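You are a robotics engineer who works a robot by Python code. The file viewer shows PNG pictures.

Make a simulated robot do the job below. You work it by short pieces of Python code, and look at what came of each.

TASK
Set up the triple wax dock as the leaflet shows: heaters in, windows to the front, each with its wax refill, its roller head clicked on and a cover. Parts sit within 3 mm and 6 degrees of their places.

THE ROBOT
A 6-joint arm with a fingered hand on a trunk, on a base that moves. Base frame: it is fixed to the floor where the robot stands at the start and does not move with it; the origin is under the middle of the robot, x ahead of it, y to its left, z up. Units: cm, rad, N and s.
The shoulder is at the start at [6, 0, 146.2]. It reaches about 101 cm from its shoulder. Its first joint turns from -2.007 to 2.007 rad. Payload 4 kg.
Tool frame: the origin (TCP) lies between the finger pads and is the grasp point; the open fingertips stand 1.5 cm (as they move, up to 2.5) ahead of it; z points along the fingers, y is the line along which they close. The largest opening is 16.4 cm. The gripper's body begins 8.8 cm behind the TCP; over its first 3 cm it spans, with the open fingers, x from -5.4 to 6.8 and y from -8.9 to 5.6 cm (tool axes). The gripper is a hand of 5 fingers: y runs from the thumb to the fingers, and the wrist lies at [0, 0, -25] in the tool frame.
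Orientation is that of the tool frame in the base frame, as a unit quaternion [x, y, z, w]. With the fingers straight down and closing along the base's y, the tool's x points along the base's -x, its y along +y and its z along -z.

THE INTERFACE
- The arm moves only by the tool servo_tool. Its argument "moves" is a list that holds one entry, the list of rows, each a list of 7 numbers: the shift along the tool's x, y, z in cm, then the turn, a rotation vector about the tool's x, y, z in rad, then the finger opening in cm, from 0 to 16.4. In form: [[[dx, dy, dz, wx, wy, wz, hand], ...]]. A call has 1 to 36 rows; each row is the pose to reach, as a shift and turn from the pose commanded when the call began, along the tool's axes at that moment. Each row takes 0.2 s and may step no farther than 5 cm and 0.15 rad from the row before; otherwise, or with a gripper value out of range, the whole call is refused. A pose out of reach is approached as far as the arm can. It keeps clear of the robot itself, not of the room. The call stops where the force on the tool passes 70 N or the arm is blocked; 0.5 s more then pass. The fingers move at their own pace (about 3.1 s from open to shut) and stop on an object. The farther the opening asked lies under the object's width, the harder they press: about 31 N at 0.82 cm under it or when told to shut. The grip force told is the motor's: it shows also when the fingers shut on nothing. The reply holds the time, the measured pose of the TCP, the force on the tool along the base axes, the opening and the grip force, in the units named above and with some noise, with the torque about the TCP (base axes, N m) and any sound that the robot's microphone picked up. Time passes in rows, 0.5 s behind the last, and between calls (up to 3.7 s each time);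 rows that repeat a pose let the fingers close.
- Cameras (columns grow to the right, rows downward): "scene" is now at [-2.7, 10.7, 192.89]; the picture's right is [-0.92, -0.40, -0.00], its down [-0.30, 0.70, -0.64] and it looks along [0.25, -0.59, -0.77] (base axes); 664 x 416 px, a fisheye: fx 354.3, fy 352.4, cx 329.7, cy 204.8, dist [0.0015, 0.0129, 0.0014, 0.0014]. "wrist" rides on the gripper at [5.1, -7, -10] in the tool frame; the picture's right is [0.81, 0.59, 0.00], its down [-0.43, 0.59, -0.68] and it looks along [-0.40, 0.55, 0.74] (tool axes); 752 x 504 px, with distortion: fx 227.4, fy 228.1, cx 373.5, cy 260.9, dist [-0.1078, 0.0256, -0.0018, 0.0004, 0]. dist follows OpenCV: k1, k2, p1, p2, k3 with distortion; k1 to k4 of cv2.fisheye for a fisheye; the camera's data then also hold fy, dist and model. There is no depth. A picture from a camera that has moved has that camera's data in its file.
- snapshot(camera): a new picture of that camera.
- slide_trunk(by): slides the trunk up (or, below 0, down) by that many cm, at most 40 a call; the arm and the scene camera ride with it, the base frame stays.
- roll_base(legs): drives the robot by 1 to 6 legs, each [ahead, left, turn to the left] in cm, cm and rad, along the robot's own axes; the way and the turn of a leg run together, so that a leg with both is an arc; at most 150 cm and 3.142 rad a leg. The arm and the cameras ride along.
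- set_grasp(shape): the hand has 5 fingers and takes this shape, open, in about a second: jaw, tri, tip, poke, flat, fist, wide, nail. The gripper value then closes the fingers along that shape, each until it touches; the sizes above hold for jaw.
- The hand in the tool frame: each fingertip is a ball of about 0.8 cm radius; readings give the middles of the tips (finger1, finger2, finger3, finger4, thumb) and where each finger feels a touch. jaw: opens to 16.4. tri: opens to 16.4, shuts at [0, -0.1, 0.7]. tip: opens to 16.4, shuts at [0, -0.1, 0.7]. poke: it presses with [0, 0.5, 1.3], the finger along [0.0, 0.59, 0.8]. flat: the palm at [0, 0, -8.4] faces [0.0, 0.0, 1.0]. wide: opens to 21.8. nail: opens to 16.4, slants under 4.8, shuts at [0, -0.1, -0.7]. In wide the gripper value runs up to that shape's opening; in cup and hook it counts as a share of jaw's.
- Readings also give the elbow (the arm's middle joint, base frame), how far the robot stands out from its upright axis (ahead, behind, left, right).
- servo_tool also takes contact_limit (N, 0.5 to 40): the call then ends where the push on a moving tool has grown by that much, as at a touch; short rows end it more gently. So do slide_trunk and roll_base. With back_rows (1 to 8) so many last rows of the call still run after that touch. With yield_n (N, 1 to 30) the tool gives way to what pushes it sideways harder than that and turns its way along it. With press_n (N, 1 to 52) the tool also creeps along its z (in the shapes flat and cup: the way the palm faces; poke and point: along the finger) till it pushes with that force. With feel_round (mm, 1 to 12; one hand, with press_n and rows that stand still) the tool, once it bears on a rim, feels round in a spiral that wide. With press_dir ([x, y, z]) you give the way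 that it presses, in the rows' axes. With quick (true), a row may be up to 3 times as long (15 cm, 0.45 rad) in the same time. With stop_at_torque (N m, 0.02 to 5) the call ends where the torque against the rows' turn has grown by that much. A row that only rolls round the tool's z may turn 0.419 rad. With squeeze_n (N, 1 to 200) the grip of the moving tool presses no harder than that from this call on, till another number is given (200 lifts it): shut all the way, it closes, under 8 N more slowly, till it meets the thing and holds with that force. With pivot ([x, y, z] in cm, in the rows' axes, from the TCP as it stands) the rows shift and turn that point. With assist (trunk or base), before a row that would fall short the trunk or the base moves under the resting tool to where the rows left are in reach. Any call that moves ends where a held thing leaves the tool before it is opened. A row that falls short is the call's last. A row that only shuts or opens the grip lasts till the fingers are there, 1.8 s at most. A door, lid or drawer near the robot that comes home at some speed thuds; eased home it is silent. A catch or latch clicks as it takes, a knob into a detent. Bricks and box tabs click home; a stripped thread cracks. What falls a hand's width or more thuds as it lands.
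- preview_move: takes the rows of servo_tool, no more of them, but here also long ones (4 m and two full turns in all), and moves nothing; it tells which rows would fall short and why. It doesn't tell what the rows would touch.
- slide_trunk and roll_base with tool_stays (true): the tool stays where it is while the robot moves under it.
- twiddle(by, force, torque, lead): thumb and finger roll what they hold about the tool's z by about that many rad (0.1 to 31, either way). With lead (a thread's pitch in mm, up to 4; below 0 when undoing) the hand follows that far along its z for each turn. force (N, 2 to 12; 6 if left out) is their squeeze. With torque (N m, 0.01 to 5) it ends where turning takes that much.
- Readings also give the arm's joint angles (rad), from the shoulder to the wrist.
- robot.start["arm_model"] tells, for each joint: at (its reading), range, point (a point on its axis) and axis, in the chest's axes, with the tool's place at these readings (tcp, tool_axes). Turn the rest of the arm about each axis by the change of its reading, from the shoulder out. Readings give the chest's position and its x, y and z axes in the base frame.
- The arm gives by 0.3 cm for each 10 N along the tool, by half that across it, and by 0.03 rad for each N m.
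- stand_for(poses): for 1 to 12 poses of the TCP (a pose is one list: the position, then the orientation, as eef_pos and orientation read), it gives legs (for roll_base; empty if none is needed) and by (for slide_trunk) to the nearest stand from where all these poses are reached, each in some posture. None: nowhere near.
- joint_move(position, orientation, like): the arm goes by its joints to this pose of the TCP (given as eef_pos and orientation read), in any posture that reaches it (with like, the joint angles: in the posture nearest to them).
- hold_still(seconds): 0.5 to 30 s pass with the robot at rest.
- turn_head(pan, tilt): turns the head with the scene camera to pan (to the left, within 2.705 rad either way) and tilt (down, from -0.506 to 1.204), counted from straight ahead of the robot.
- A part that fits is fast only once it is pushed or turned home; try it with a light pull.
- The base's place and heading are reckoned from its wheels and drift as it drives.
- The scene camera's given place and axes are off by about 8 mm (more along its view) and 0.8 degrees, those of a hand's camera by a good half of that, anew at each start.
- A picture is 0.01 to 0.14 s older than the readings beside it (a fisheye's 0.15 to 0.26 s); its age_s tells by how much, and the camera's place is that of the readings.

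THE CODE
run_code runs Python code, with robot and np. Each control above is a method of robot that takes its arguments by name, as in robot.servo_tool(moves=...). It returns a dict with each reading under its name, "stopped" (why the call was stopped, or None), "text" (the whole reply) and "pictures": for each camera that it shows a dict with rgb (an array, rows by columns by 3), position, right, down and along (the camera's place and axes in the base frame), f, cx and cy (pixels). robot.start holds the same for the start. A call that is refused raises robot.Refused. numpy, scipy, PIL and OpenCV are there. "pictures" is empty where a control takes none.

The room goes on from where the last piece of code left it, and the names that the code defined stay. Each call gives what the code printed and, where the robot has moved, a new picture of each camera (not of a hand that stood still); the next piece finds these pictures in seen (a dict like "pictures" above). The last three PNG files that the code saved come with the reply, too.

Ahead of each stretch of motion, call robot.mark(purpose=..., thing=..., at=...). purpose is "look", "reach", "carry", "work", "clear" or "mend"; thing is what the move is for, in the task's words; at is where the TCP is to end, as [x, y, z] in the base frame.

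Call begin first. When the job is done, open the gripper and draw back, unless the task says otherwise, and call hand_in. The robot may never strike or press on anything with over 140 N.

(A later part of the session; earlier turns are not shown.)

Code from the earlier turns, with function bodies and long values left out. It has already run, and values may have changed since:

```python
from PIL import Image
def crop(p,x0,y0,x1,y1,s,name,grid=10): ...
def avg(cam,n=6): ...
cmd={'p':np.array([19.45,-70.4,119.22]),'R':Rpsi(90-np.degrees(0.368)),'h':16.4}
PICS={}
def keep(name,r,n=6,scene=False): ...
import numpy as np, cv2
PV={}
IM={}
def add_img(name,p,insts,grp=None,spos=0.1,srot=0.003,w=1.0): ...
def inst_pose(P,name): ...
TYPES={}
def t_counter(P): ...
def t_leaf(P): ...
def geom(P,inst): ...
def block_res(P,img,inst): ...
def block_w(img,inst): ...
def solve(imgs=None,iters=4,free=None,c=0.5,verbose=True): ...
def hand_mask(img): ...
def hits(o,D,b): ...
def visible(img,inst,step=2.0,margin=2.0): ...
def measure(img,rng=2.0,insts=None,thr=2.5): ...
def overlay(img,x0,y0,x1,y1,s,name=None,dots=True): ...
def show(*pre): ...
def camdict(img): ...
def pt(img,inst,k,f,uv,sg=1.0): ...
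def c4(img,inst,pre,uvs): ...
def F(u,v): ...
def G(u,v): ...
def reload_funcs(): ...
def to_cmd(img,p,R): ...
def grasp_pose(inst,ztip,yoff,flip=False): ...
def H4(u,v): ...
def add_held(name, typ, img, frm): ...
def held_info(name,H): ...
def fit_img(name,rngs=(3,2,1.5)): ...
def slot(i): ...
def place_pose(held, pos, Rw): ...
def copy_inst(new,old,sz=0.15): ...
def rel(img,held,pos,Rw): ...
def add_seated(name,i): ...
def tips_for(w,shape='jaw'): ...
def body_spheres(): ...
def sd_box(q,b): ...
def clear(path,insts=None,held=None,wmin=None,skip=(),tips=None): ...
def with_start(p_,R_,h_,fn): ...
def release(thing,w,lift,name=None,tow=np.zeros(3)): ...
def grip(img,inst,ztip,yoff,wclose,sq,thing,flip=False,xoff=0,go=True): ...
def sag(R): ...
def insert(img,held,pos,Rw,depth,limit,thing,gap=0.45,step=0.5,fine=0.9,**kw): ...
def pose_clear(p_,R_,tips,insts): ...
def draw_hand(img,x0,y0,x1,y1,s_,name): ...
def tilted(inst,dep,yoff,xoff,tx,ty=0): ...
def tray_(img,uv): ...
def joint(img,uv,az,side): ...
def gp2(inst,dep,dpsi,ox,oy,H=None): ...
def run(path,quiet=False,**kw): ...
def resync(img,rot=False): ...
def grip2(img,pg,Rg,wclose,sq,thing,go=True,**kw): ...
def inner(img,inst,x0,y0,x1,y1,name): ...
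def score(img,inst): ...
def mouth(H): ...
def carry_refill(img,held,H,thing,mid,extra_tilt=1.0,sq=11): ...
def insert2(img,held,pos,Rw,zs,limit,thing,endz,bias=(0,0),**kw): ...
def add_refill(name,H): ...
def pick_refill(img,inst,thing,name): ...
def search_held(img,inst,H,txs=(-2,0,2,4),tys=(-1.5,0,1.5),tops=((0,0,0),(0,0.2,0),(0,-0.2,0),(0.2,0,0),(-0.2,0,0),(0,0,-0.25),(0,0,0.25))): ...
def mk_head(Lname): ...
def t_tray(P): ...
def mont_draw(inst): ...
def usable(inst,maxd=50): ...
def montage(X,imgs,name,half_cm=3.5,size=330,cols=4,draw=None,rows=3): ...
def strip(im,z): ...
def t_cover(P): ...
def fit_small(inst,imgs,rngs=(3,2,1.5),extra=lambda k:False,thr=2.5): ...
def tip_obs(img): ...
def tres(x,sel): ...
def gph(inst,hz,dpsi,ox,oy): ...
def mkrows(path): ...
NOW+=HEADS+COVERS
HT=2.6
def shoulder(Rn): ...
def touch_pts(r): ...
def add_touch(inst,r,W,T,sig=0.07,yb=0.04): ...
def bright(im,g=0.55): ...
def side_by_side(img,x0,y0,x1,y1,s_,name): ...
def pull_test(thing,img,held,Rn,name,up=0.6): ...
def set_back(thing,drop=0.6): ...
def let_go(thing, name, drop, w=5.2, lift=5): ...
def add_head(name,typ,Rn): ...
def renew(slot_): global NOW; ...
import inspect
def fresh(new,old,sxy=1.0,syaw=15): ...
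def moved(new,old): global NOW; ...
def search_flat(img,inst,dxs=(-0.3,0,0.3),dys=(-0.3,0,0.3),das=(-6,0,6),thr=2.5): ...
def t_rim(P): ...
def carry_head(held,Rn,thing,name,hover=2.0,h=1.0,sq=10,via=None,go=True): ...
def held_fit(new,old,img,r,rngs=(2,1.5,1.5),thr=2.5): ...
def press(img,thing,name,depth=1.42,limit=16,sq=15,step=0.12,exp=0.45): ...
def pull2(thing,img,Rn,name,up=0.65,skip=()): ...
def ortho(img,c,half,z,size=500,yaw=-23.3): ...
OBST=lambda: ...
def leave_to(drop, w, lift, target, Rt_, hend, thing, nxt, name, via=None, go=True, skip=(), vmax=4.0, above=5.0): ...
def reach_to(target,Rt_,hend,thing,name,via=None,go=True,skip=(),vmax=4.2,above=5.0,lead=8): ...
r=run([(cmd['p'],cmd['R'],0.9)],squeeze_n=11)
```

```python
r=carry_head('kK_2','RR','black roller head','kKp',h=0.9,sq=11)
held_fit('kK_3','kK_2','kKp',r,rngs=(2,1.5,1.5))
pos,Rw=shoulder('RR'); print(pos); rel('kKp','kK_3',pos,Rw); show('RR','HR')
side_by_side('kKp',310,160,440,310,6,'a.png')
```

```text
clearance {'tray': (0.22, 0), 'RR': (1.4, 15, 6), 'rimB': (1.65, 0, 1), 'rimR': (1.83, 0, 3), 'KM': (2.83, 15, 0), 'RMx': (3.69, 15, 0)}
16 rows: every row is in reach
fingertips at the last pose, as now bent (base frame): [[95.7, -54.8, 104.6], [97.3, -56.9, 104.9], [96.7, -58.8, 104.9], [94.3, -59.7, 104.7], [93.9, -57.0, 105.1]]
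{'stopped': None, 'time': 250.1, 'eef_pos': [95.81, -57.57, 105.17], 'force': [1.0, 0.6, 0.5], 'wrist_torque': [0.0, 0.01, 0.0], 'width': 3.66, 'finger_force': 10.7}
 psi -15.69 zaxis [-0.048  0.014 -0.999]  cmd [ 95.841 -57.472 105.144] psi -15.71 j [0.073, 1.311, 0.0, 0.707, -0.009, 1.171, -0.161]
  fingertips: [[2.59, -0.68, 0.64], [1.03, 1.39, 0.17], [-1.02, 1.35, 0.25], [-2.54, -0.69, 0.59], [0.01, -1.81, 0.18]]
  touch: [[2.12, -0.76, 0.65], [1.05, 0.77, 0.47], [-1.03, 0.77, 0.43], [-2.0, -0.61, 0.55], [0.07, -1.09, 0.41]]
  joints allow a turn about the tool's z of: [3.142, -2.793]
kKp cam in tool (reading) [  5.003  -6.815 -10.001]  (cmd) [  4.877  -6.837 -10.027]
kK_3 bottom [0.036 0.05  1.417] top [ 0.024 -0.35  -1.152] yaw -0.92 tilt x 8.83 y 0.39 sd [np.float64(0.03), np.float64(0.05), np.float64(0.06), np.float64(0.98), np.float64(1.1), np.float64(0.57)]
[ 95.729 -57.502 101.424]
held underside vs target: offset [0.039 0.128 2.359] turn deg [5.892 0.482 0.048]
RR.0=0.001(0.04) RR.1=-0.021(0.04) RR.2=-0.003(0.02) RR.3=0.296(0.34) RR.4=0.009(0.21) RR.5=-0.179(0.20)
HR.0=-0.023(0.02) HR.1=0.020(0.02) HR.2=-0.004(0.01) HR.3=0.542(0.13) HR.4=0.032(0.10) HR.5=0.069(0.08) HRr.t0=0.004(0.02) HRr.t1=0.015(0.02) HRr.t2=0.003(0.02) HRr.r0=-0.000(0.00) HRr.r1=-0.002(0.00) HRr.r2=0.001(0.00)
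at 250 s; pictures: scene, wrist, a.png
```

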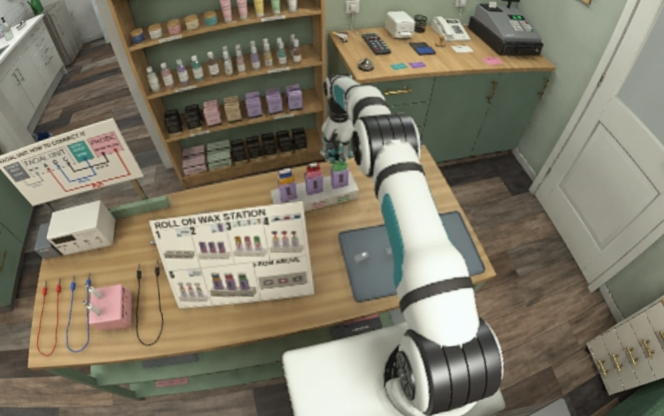

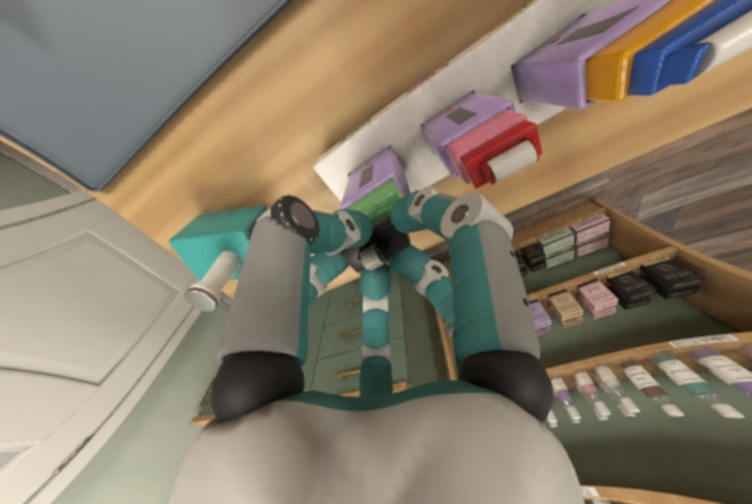

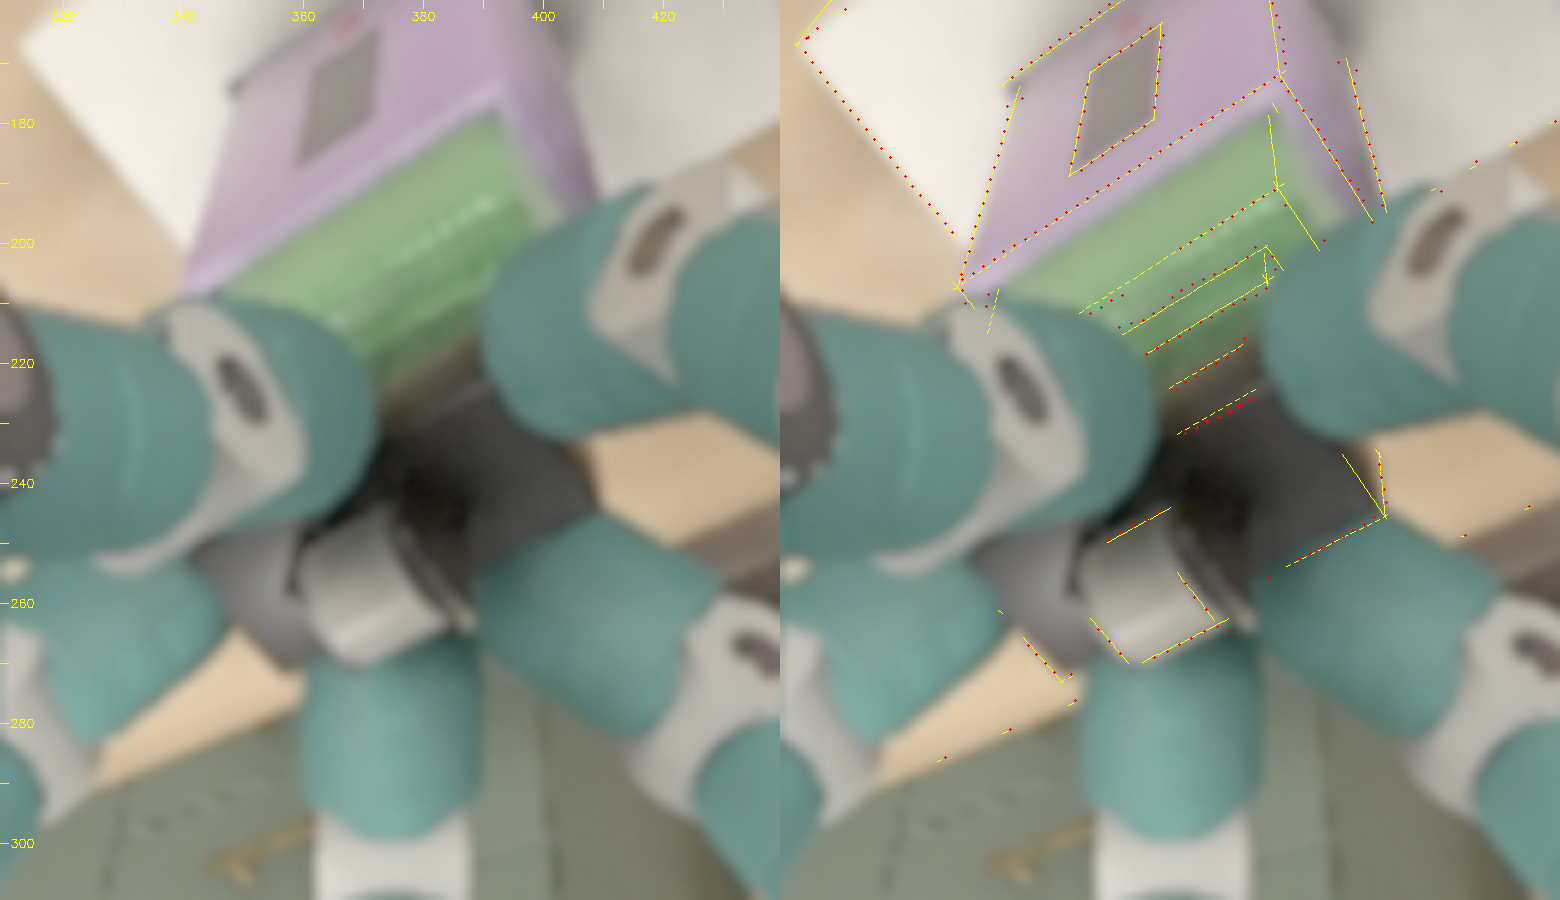

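```python
def gam(im,g=0.55): return (255*(im/255.)**g).astype(np.uint8)
A1=crop(PICS['kKg2'],335,205,420,280,9,None); A2=crop(PICS['kKp'],335,205,420,280,9,None)
Image.fromarray(np.hstack([gam(A1),gam(A2)])).save('a.png')
# profile across the front face
for nm in('kKg','kKg2','kKp'):
    im=PICS[nm]['rgb'].astype(np.float32); out=[]
    for s_ in np.arange(-8,16,1.0):
        pts=np.array([[382+t_*0.86+s_*0.5,219-t_*0.5+s_*0.86] for t_ in np.linspace(-2,2,7)],np.float32)
        out.append(cv2.remap(im,pts[None,:,0],pts[None,:,1],cv2.INTER_LINEAR)[0].mean(0))
    print(nm); print(np.array(out).T.round().astype(int))
```

```text
kKg
[[41 40 39 38 36 36 34 31 24 15 10 10 10 10 11 14 24 40 50 49 44 44 47 51]
 [44 43 42 40 39 38 37 34 26 16 11 10 10 10 11 13 23 38 48 47 42 42 45 50]
 [45 44 43 42 40 39 38 35 26 17 11 10 10 10 10 12 21 36 45 44 39 40 43 47]]
kKg2
[[40 39 38 37 36 35 33 29 21 14 11 10 11 12 19 35 50 52 44 39 38 40 42 44]
 [43 42 41 40 38 38 36 31 23 15 11 11 11 11 18 33 47 49 42 37 36 38 40 43]
 [44 43 42 41 39 39 37 32 23 15 11 10 10 11 16 31 44 46 39 35 34 36 38 40]]
kKp
[[63 61 54 46 43 43 44 47 49 47 42 37 33 31 29 30 32 29 24 22 21 21 21 21]
 [98 93 82 70 65 63 61 58 54 47 39 33 29 26 26 27 30 27 22 20 20 19 19 19]
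 [56 54 48 41 38 37 37 37 36 32 28 25 22 21 21 24 26 24 20 19 18 18 17 17]]
at 250 s; pictures: a.png
```

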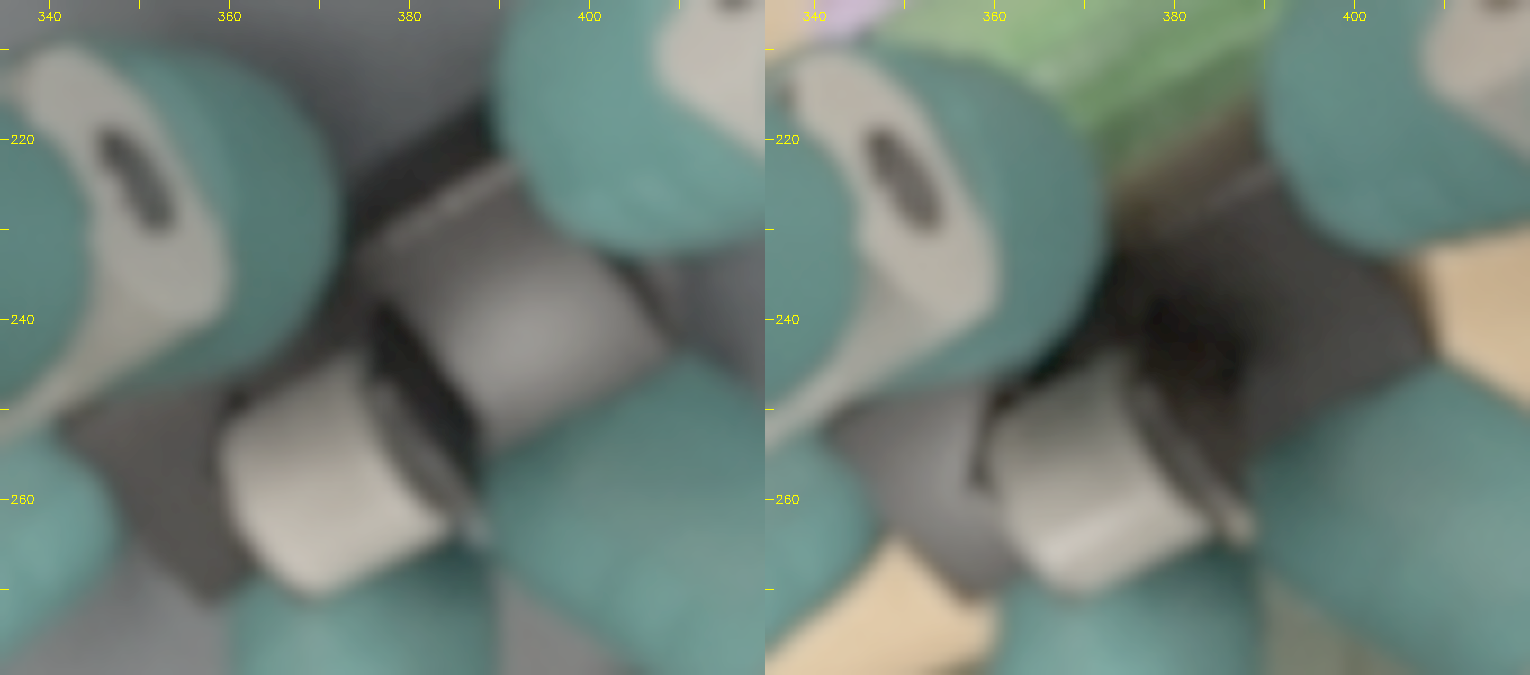

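```python
IM['kKp']['insts'].remove('kK_3'); measure('kKp',1.5); solve(iters=2,verbose=False)
held_info('kK_2',HT)
for i,v in enumerate([-0.01,-0.02,1.56,-1.0,4.0,0.1]): PV['kK_3.%d'%i]=v
pos,Rw=shoulder('RR'); rel('kKp','kK_3',pos,Rw)
r=insert2('kKp','kK_3',pos,Rw,[1.8,1.5,1.3,1.1,0.95,0.8,0.65,0.5,0.35,0.2,0.05,-0.1,-0.25,-0.4],4,'black roller head',0.45)
p=keep('kKs',r)
add_img('kKs',p,list(NOW)); fit_img('kKs',(3,2,1.5))
for i,v in enumerate([-0.01,-0.02,1.56,-1.0,4.0,0.1]): PV['kK_3.%d'%i]=v
pos,Rw=shoulder('RR'); rel('kKs','kK_3',pos,Rw)
IM['kKs']['insts'].append('kK_3'); measure('kKs',1.5,['kK_3']); side_by_side('kKs',310,160,440,310,6,'a.png'); IM['kKs']['insts'].remove('kK_3'); measure('kKs',1.5)
```

```text
kK_2 bottom [-0.046 -0.006  1.562] top [-0.038 -0.203 -1.03 ] yaw -1.46 tilt x 4.36 y -0.06 sd [np.float64(0.04), np.float64(0.05), np.float64(0.06), np.float64(1.31), np.float64(1.32), np.float64(0.65)]
held underside vs target: offset [0.083 0.05  2.218] turn deg [ 1.067  0.18  -0.018]
14 rows: every row is in reach
fingertips at the last pose, as now bent (base frame): [[95.7, -54.7, 102.0], [97.3, -56.8, 102.3], [96.7, -58.7, 102.3], [94.3, -59.6, 102.0], [93.9, -56.9, 102.5]]
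{'stopped': "stopped in row 12: the force on the tool changed by as much as was asked; the commanded pose now lies on the row's line, as far along as the tool got", 'time': 253.0, 'eef_pos': [95.74, -57.41, 103.44], 'force': [0.4, -1.2, 1.0], 'wrist_torque': [-0.01, 0.0, 0.0], 'width': 3.65, 'finger_force': 11.4}
 psi -15.78 zaxis [-0.068  0.017 -0.998]  cmd [ 95.74 -57.41 103.44] psi -15.71 j [0.068, 1.37, 0.0, 0.641, -0.016, 1.197, -0.154]
  fingertips: [[2.59, -0.68, 0.64], [0.87, 1.38, 0.26], [-1.02, 1.35, 0.25], [-2.54, -0.69, 0.59], [0.01, -1.81, 0.18]]
  touch: [[2.1, -0.66, 0.62], [1.0, 0.8, 0.53], [-1.03, 0.77, 0.43], [-2.01, -0.64, 0.61], [0.08, -1.1, 0.43]]
  joints allow a turn about the tool's z of: [3.142, -2.793]
  stopped in row 12: the force on the tool changed by as much as was asked; the commanded pose now lies on the row's line, as far along as the tool got
 sunk by -0.46
kKs cam in tool (reading) [ 5.035 -6.885 -9.918]  (cmd) [ 5.022 -6.883 -9.925]
held underside vs target: offset [-0.02  -0.105  0.371] turn deg [-0.063 -0.035  0.204]
at 253 s; pictures: scene, wrist, a.png
```

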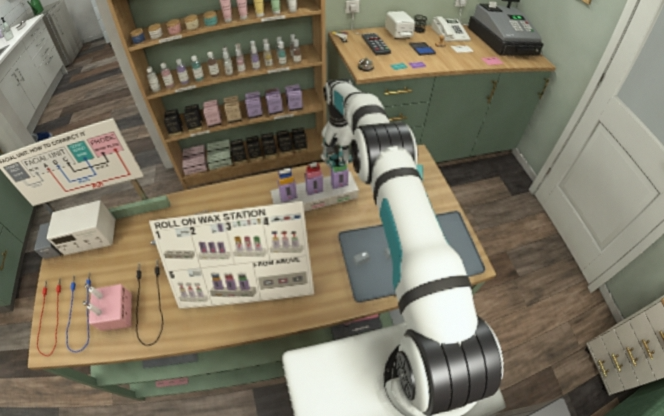

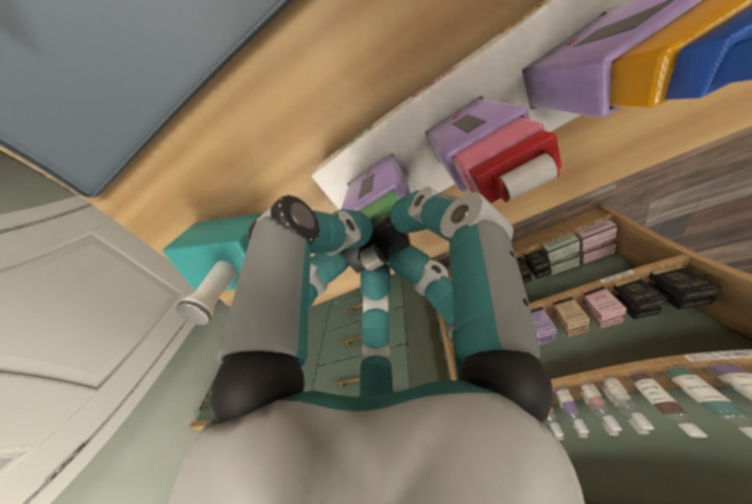

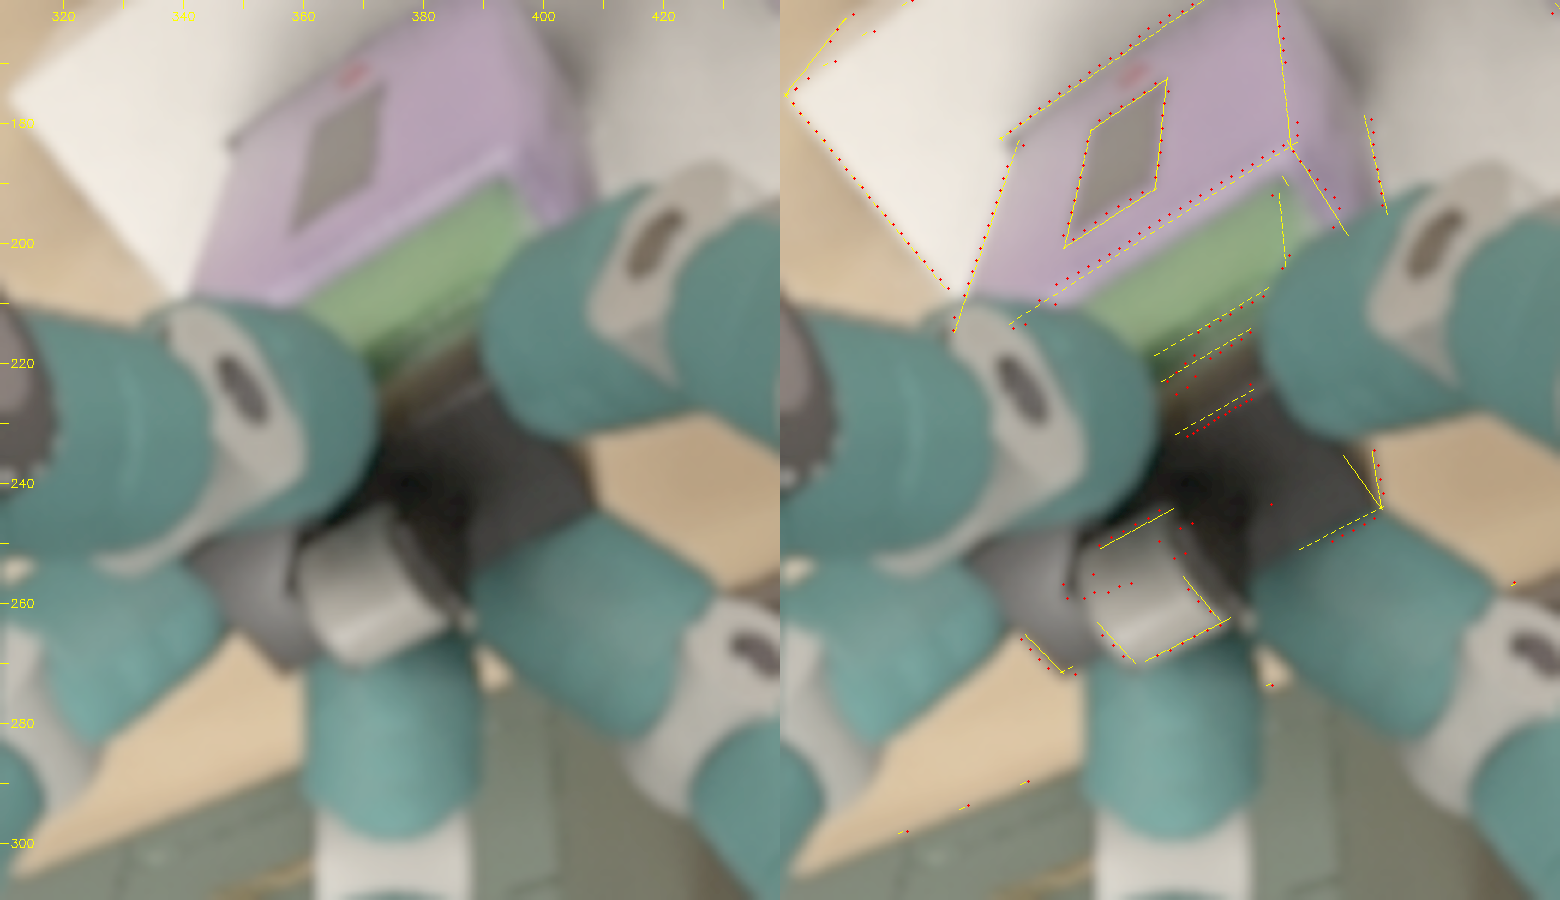

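```python
r=press('kKs','black roller head','kKc')
held_fit('kK_4','kK_3','kKc',r,rngs=(1.5,1.5))
pos,Rw=shoulder('RR'); rel('kKc','kK_4',pos,Rw)
side_by_side('kKc',310,160,440,310,6,'a.png')
```

```text
{'stopped': None, 'time': 255.6, 'eef_pos': [95.88, -57.42, 102.72], 'force': [0.6, -1.7, 14.3], 'wrist_torque': [0.0, 0.06, -0.03], 'width': 3.75, 'finger_force': 15.5}
 psi -15.95 zaxis [-0.065  0.013 -0.998]  cmd [ 95.768 -57.481 102.052] psi -15.71 j [0.068, 1.396, 0.0, 0.609, -0.016, 1.201, -0.154]
  fingertips: [[2.59, -0.68, 0.64], [0.91, 1.3, 0.23], [-0.89, 1.32, 0.16], [-2.54, -0.69, 0.59], [-0.04, -1.7, 0.21]]
  touch: [[2.17, -0.68, 0.73], [0.94, 0.74, 0.59], [-0.99, 0.78, 0.52], [-2.1, -0.67, 0.73], [0.03, -1.18, 0.17]]
  joints allow a turn about the tool's z of: [3.142, -2.793]
  heard: snap
kKc cam in tool (reading) [  5.071  -6.959 -10.046]  (cmd) [  5.187  -6.931 -10.693]
kK_4 bottom [ 0.03  -0.201  1.542] top [ 0.098 -0.107 -1.055] yaw 0.36 tilt x -2.10 y -1.48 sd [np.float64(0.04), np.float64(0.08), np.float64(0.07), np.float64(1.5), np.float64(2.16), np.float64(1.35)]
held underside vs target: offset [-0.045 -0.173 -0.166] turn deg [-5.951 -1.654  1.452]
at 256 s; pictures: scene, wrist, a.png
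```

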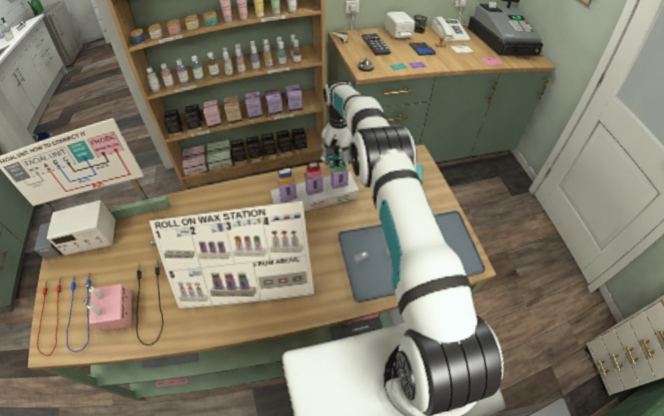

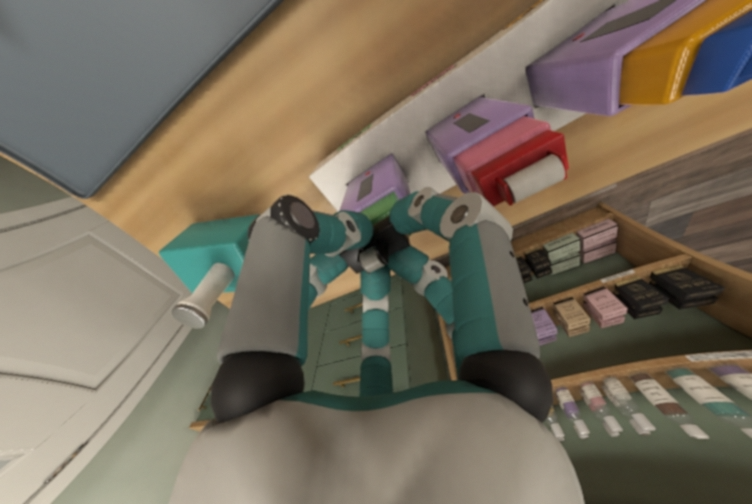

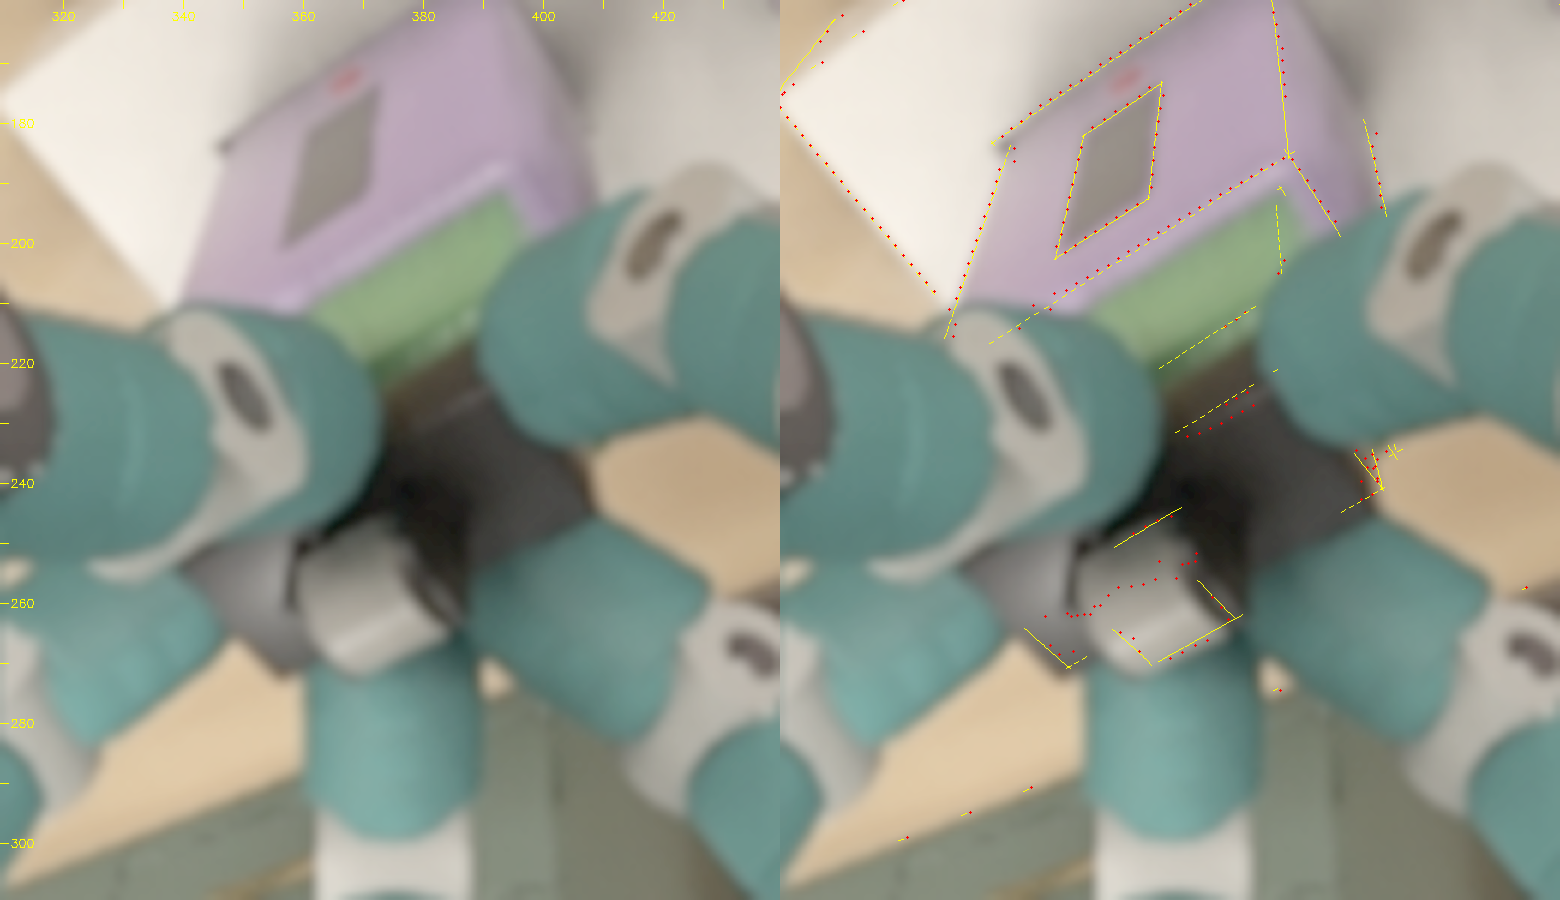

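```python
IM['kKc']['insts'].remove('kK_4'); measure('kKc',1.5); solve(iters=2,verbose=False)
r=pull2('black roller head','kKc','RR','kKt',up=0.8)
```

```text
{'stopped': None, 'time': 257.3, 'eef_pos': [95.6, -57.42, 103.53], 'force': [0.1, -1.1, -1.8], 'wrist_torque': [-0.03, -0.03, -0.03], 'width': 3.68, 'finger_force': 15.0}
 psi -15.78 zaxis [-0.068  0.017 -0.998]  cmd [ 95.768 -57.481 103.585] psi -15.71 j [0.07, 1.36, 0.0, 0.656, -0.016, 1.192, -0.154]
  mean force: [0.1, -0.47, -1.47]
  fingertips: [[2.59, -0.68, 0.64], [0.91, 1.3, 0.23], [-0.89, 1.32, 0.16], [-2.51, -0.62, 0.66], [-0.04, -1.7, 0.21]]
  touch: [[2.11, -0.7, 0.53], [0.96, 0.75, 0.66], [-0.98, 0.8, 0.63], [-1.98, -0.58, 0.59], [0.02, -1.18, 0.31]]
  joints allow a turn about the tool's z of: [3.142, -2.793]
kKt cam in tool (reading) [ 5.108 -6.89  -9.998]  (cmd) [ 5.108 -7.063 -9.939]
 hand rose by [-0.16  0.06  0.76]
at 257 s; pictures: scene, wrist, a.png
```

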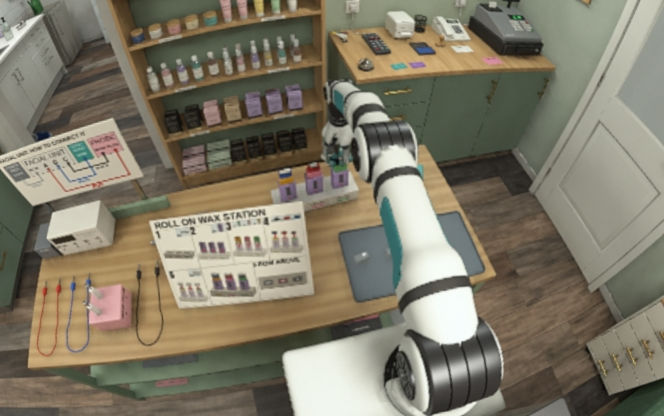

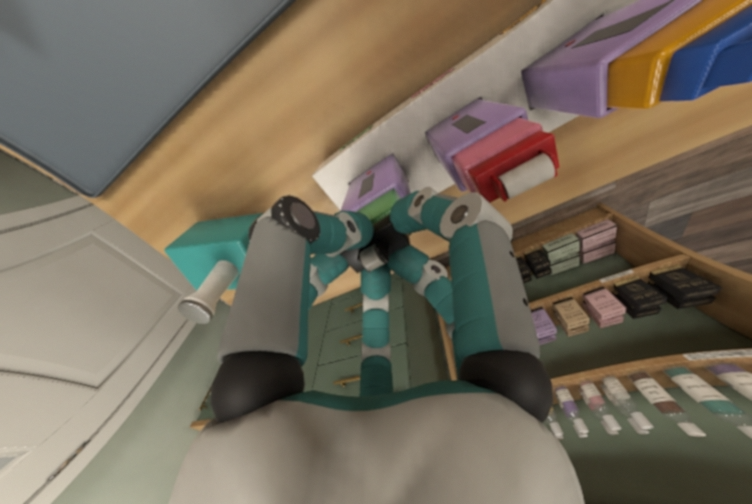

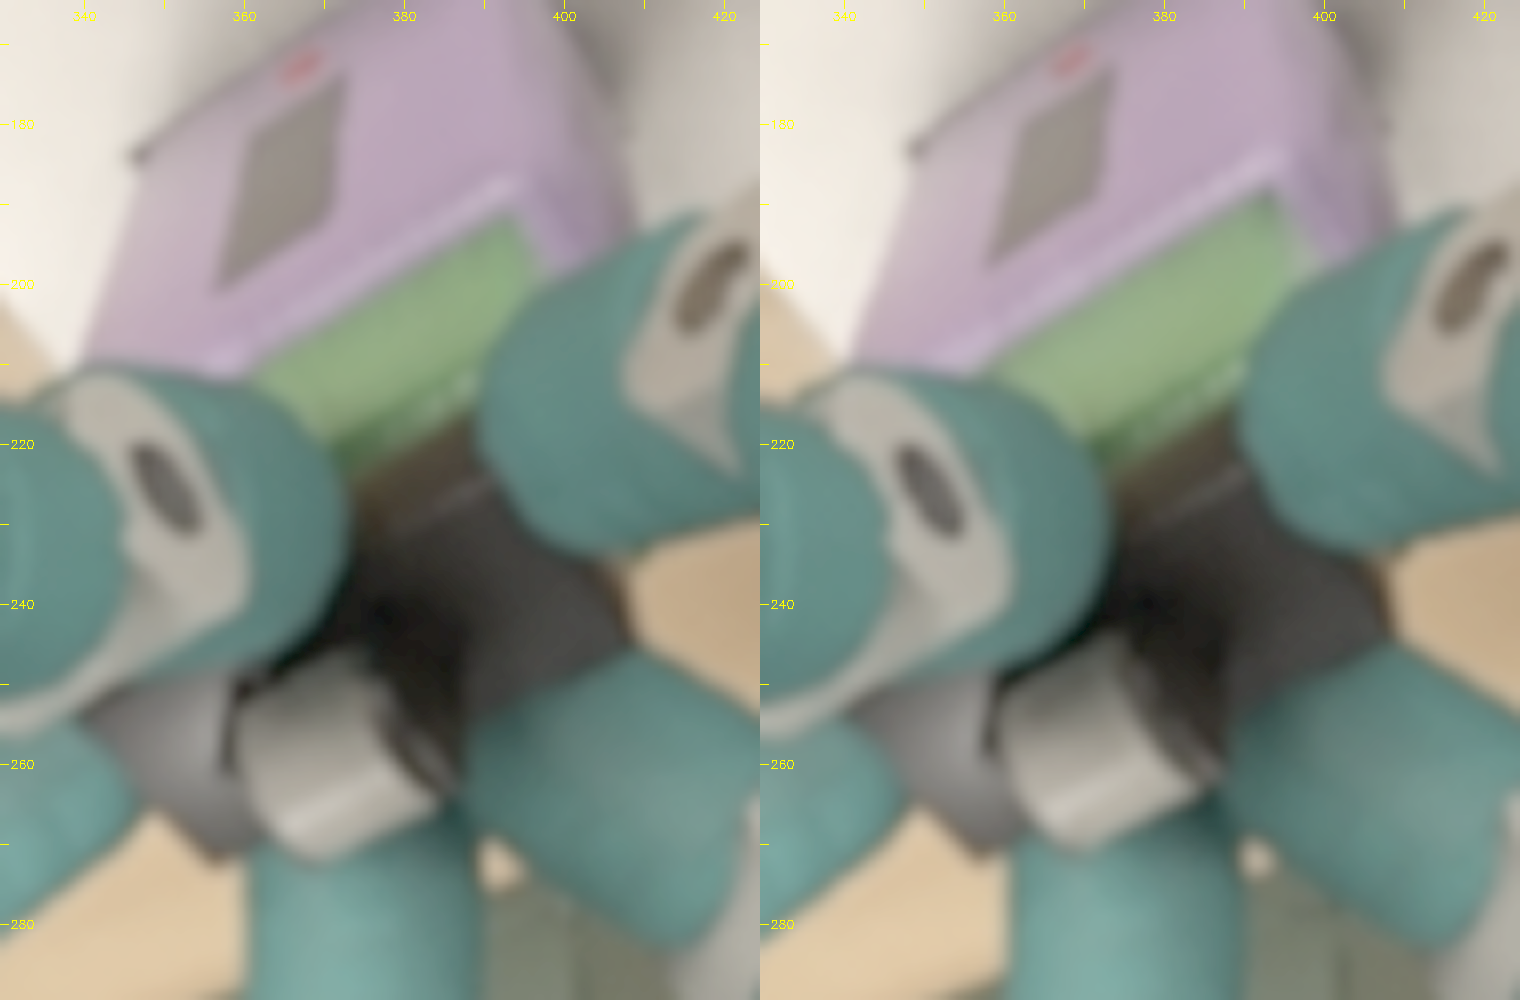

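```python
p=let_go('black roller head','KKr',0.68,w=5.5,lift=5)
Hn,Rn=renew('R'); add_head('KR','headK',Rn); NOW.append('KR')
add_img('KKr',p,list(NOW)); fit_img('KKr',(3,2,1.5)); show('KR.','RRx','HRx','KM','KL')
side_by_side('KKr',300,130,460,290,5,'a.png')
print(NOW)
```

```text
{'stopped': None, 'time': 260.4, 'eef_pos': [95.63, -57.25, 108.06], 'force': [0.3, -0.6, -1.0], 'wrist_torque': [-0.03, -0.01, 0.03], 'width': 5.52, 'finger_force': 0.1}
 psi -15.69 zaxis [-0.001  0.002 -1.   ]  cmd [ 95.768 -57.481 107.905] psi -15.71 j [0.072, 1.187, 0.0, 0.871, 0.002, 1.084, -0.166]
  fingertips: [[3.39, -1.16, 0.69], [2.14, 2.79, 0.68], [-2.02, 2.87, 0.66], [-3.43, -1.04, 0.58], [-0.01, -3.49, 0.62]]
  joints allow a turn about the tool's z of: [3.142, -2.793]
KKr cam in tool (reading) [ 5.017 -6.937 -9.953]  (cmd) [  5.187  -7.119 -10.125]
KR.0=0.101(0.03) KR.1=-0.011(0.04) KR.2=0.129(0.07) KR.3=0.663(0.99) KR.4=0.061(0.46) KR.5=0.010(0.43)
RRx.0=-0.088(0.05) RRx.1=-0.002(0.05) RRx.2=0.006(0.03) RRx.3=-0.642(0.91) RRx.4=0.061(0.24) RRx.5=-0.201(0.23)
HRx.0=-0.027(0.03) HRx.1=0.017(0.03) HRx.2=0.001(0.01) HRx.3=0.324(0.52) HRx.4=0.055(0.17) HRx.5=-0.024(0.17)
KM.0=0.015(0.01) KM.1=0.010(0.02) KM.2=0.105(0.03) KM.3=1.531(0.36) KM.4=0.722(0.30) KM.5=-0.188(0.24)
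KL.0=0.009(0.01) KL.1=-0.015(0.01) KL.2=0.133(0.02) KL.3=-0.398(0.22) KL.4=-0.638(0.27) KL.5=0.013(0.22)
['dock', 'teal', 'counter', 'leaf', 'HRx', 'HMx', 'HLx', 'RLx', 'RMx', 'RRx', 'c1', 'c2', 'c3', 'KL', 'KM', 'KR']
at 260 s; pictures: scene, wrist, a.png
```

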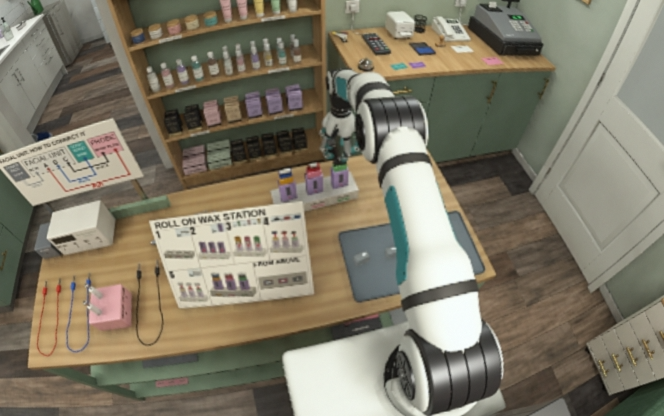

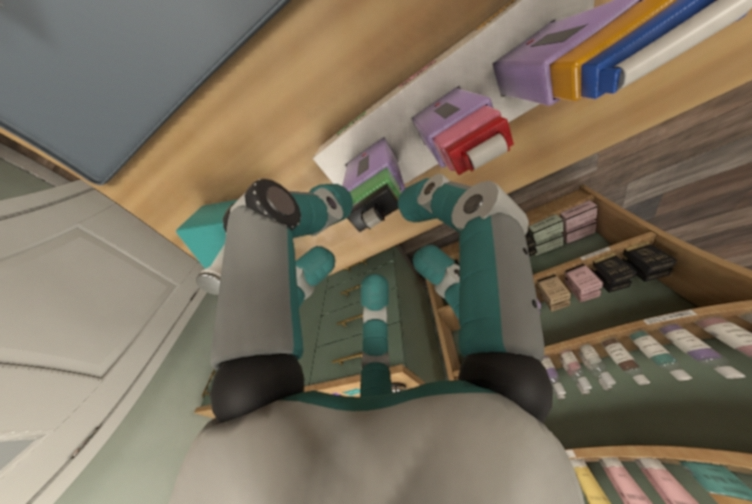

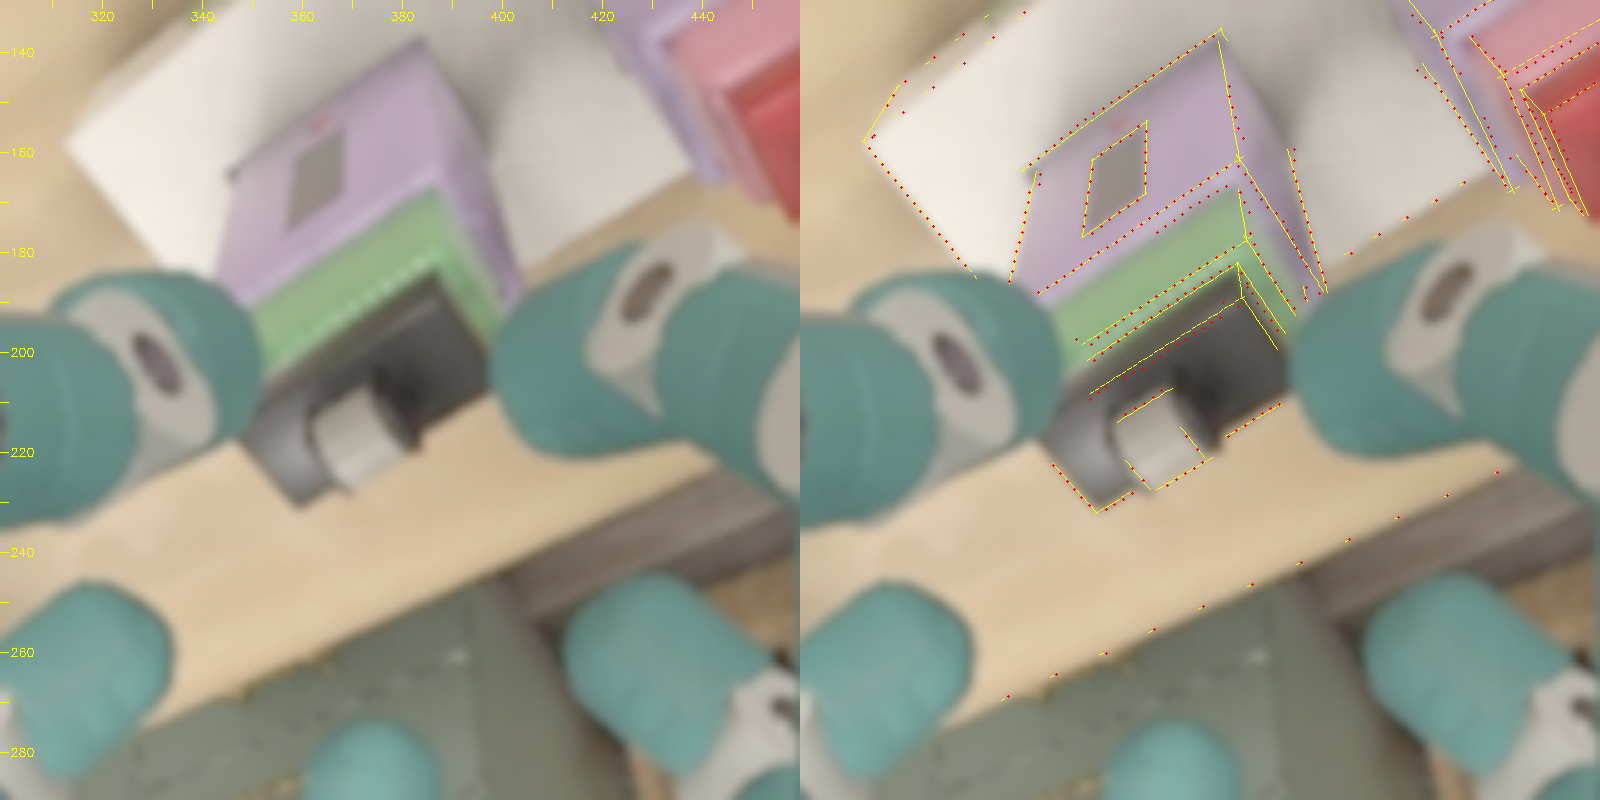

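```python
show('c1','c2','c3','cW','cT','cH','cw','kW','kT','kH','rW','rT','rH')
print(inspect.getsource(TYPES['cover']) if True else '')
for n in('c1','c3'): print(n,usable(n,25))
montage(inst_pose(PV,'c1')[1]+[0,0,1.5],list(IM),'a.png',half_cm=3.5,size=380,cols=4,rows=2)
print([k for k in PICS])
```

```text
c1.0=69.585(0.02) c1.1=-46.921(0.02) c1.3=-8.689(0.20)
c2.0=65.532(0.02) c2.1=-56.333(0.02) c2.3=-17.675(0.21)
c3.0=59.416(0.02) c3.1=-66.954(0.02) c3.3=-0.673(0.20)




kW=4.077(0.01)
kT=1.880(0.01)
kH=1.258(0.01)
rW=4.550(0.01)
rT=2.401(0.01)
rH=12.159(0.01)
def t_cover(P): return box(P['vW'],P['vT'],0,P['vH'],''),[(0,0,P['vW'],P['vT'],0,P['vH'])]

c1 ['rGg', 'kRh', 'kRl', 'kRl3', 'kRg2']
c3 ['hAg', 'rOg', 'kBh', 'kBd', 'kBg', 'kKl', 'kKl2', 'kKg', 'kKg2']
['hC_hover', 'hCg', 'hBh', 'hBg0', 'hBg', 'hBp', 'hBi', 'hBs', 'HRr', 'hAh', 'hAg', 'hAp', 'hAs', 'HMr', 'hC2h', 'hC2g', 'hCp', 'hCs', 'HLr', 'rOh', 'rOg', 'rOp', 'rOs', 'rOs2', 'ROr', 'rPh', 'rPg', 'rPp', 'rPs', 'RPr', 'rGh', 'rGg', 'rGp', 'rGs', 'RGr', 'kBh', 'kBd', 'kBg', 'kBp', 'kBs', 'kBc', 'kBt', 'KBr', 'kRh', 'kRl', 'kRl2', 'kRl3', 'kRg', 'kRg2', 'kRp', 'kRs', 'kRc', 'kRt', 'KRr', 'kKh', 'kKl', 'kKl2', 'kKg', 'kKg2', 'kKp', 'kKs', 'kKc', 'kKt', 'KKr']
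at 260 s; pictures: a.png
```

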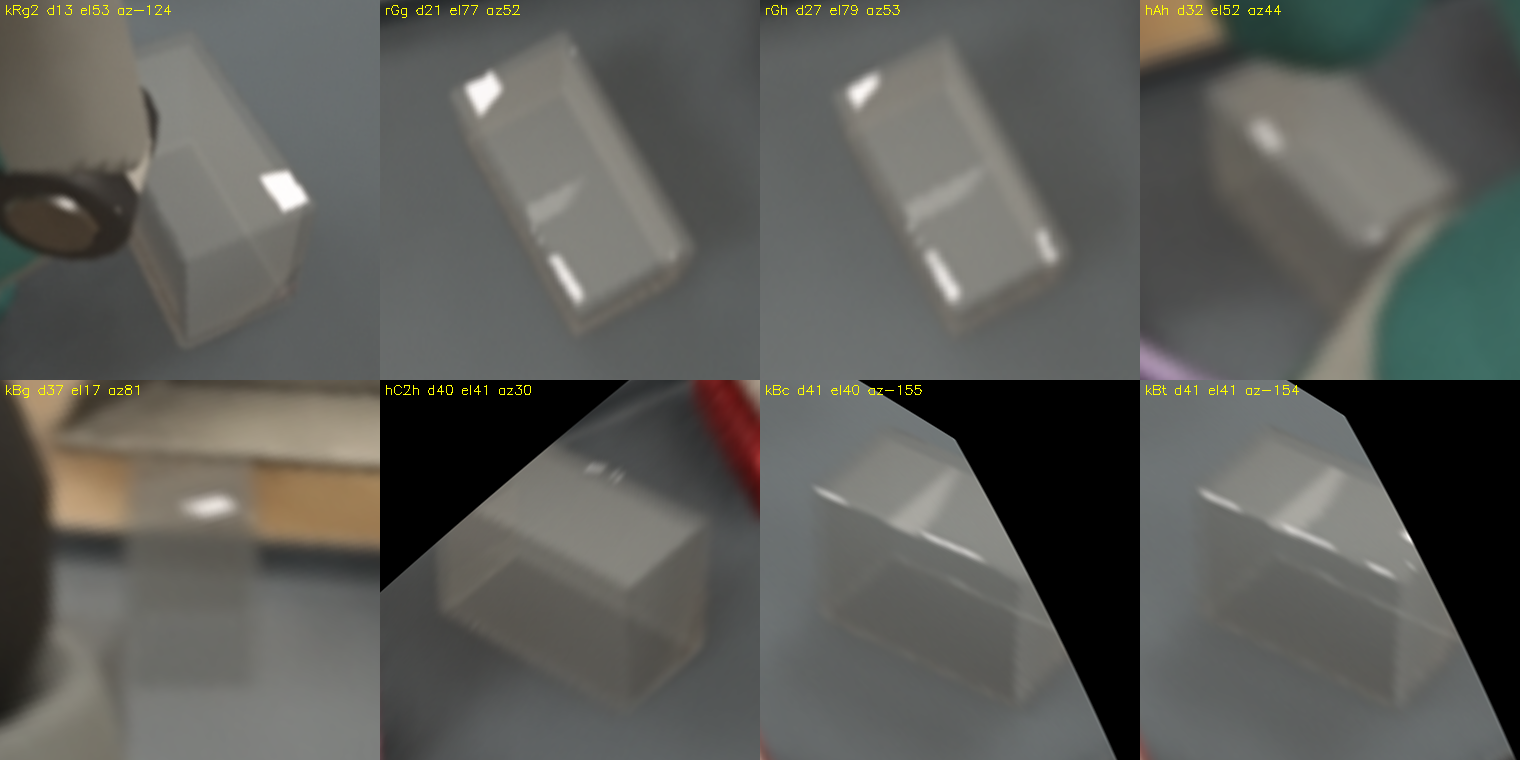

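```python
show('vW','vT','vH')
s=avg('scene',10); crop(s,150,200,320,312,9,'a.png',grid=0);
print([(k,IM[k]['cam']) for k in IM if IM[k]['cam']!='w'])
```

```text
vW=4.425(0.01)
vT=2.222(0.01)
vH=3.080(0.01)
[('S0', 's'), ('S1', 's')]
at 260 s; pictures: a.png
```

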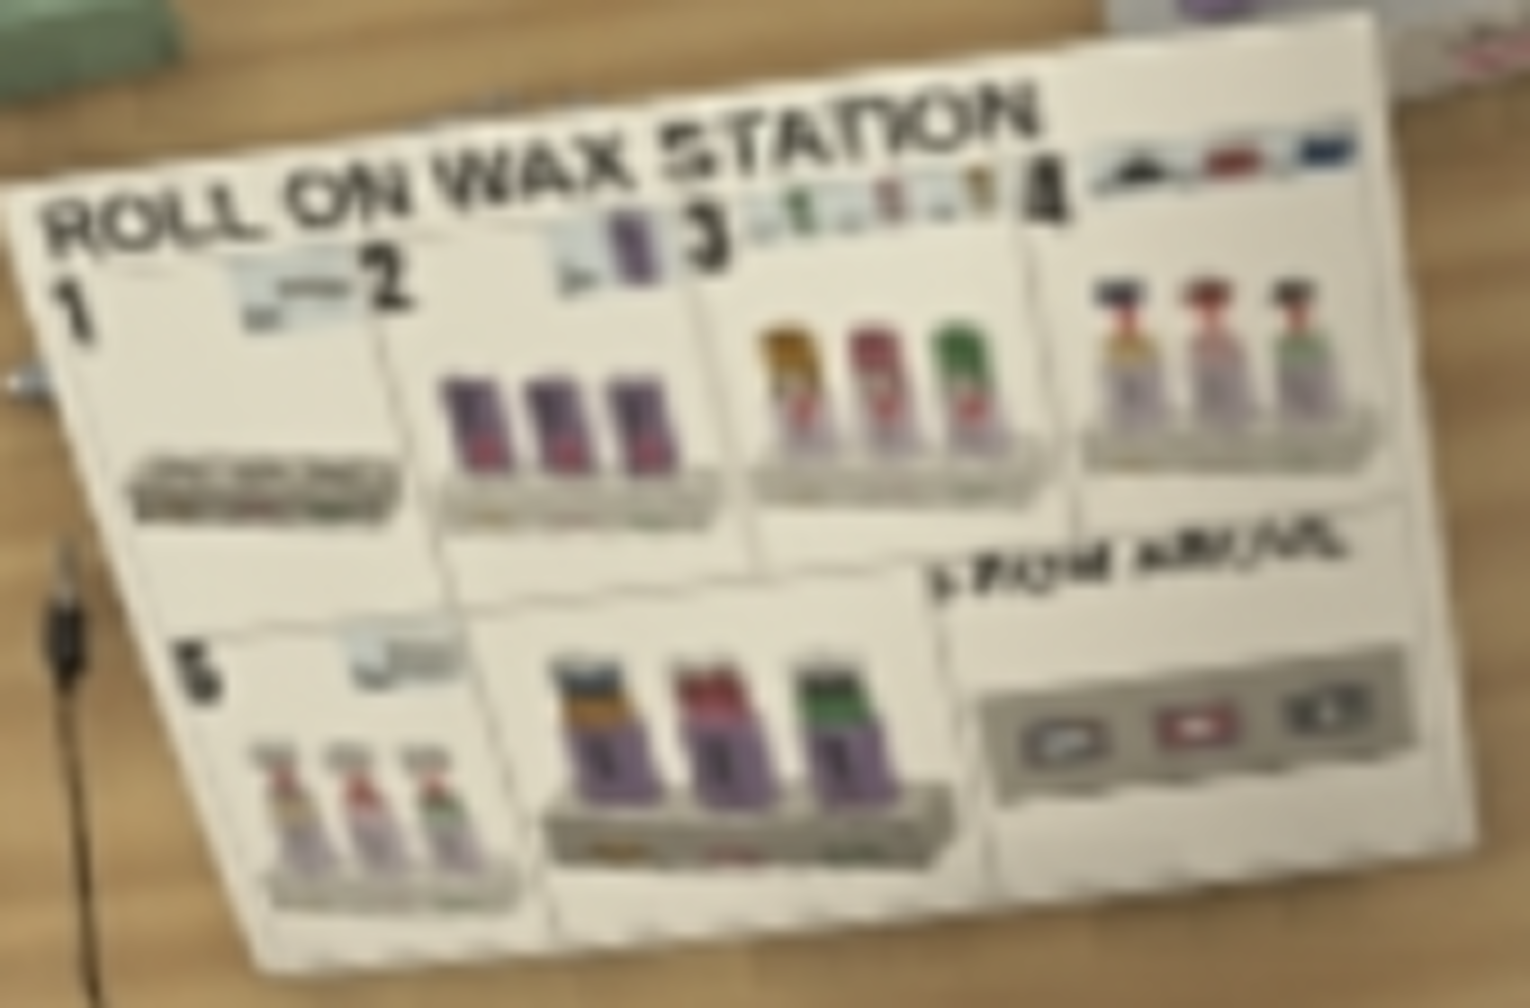

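```python
pg,Rg=gp2('c1',1.5,0,0,0.27,H=PV['vH']); print(pg)
r=reach_to(pg+[0,0,4.5],Rg,5.5,'cover','c1h',go=False,lead=6)
```

```text
[ 69.852 -46.962  88.672]
clearance {'c1': (2.32, 9, 0), 'KR': (2.45, 1, 2)}
10 rows: every row is in reach
fingertips at the last pose, as now bent (base frame): [[69.2, -43.3, 92.6], [72.9, -45.2, 92.5], [72.2, -49.3, 92.6], [68.2, -50.0, 92.6], [66.3, -46.3, 92.4]]
at 260 s; pictures: scene, wrist
```

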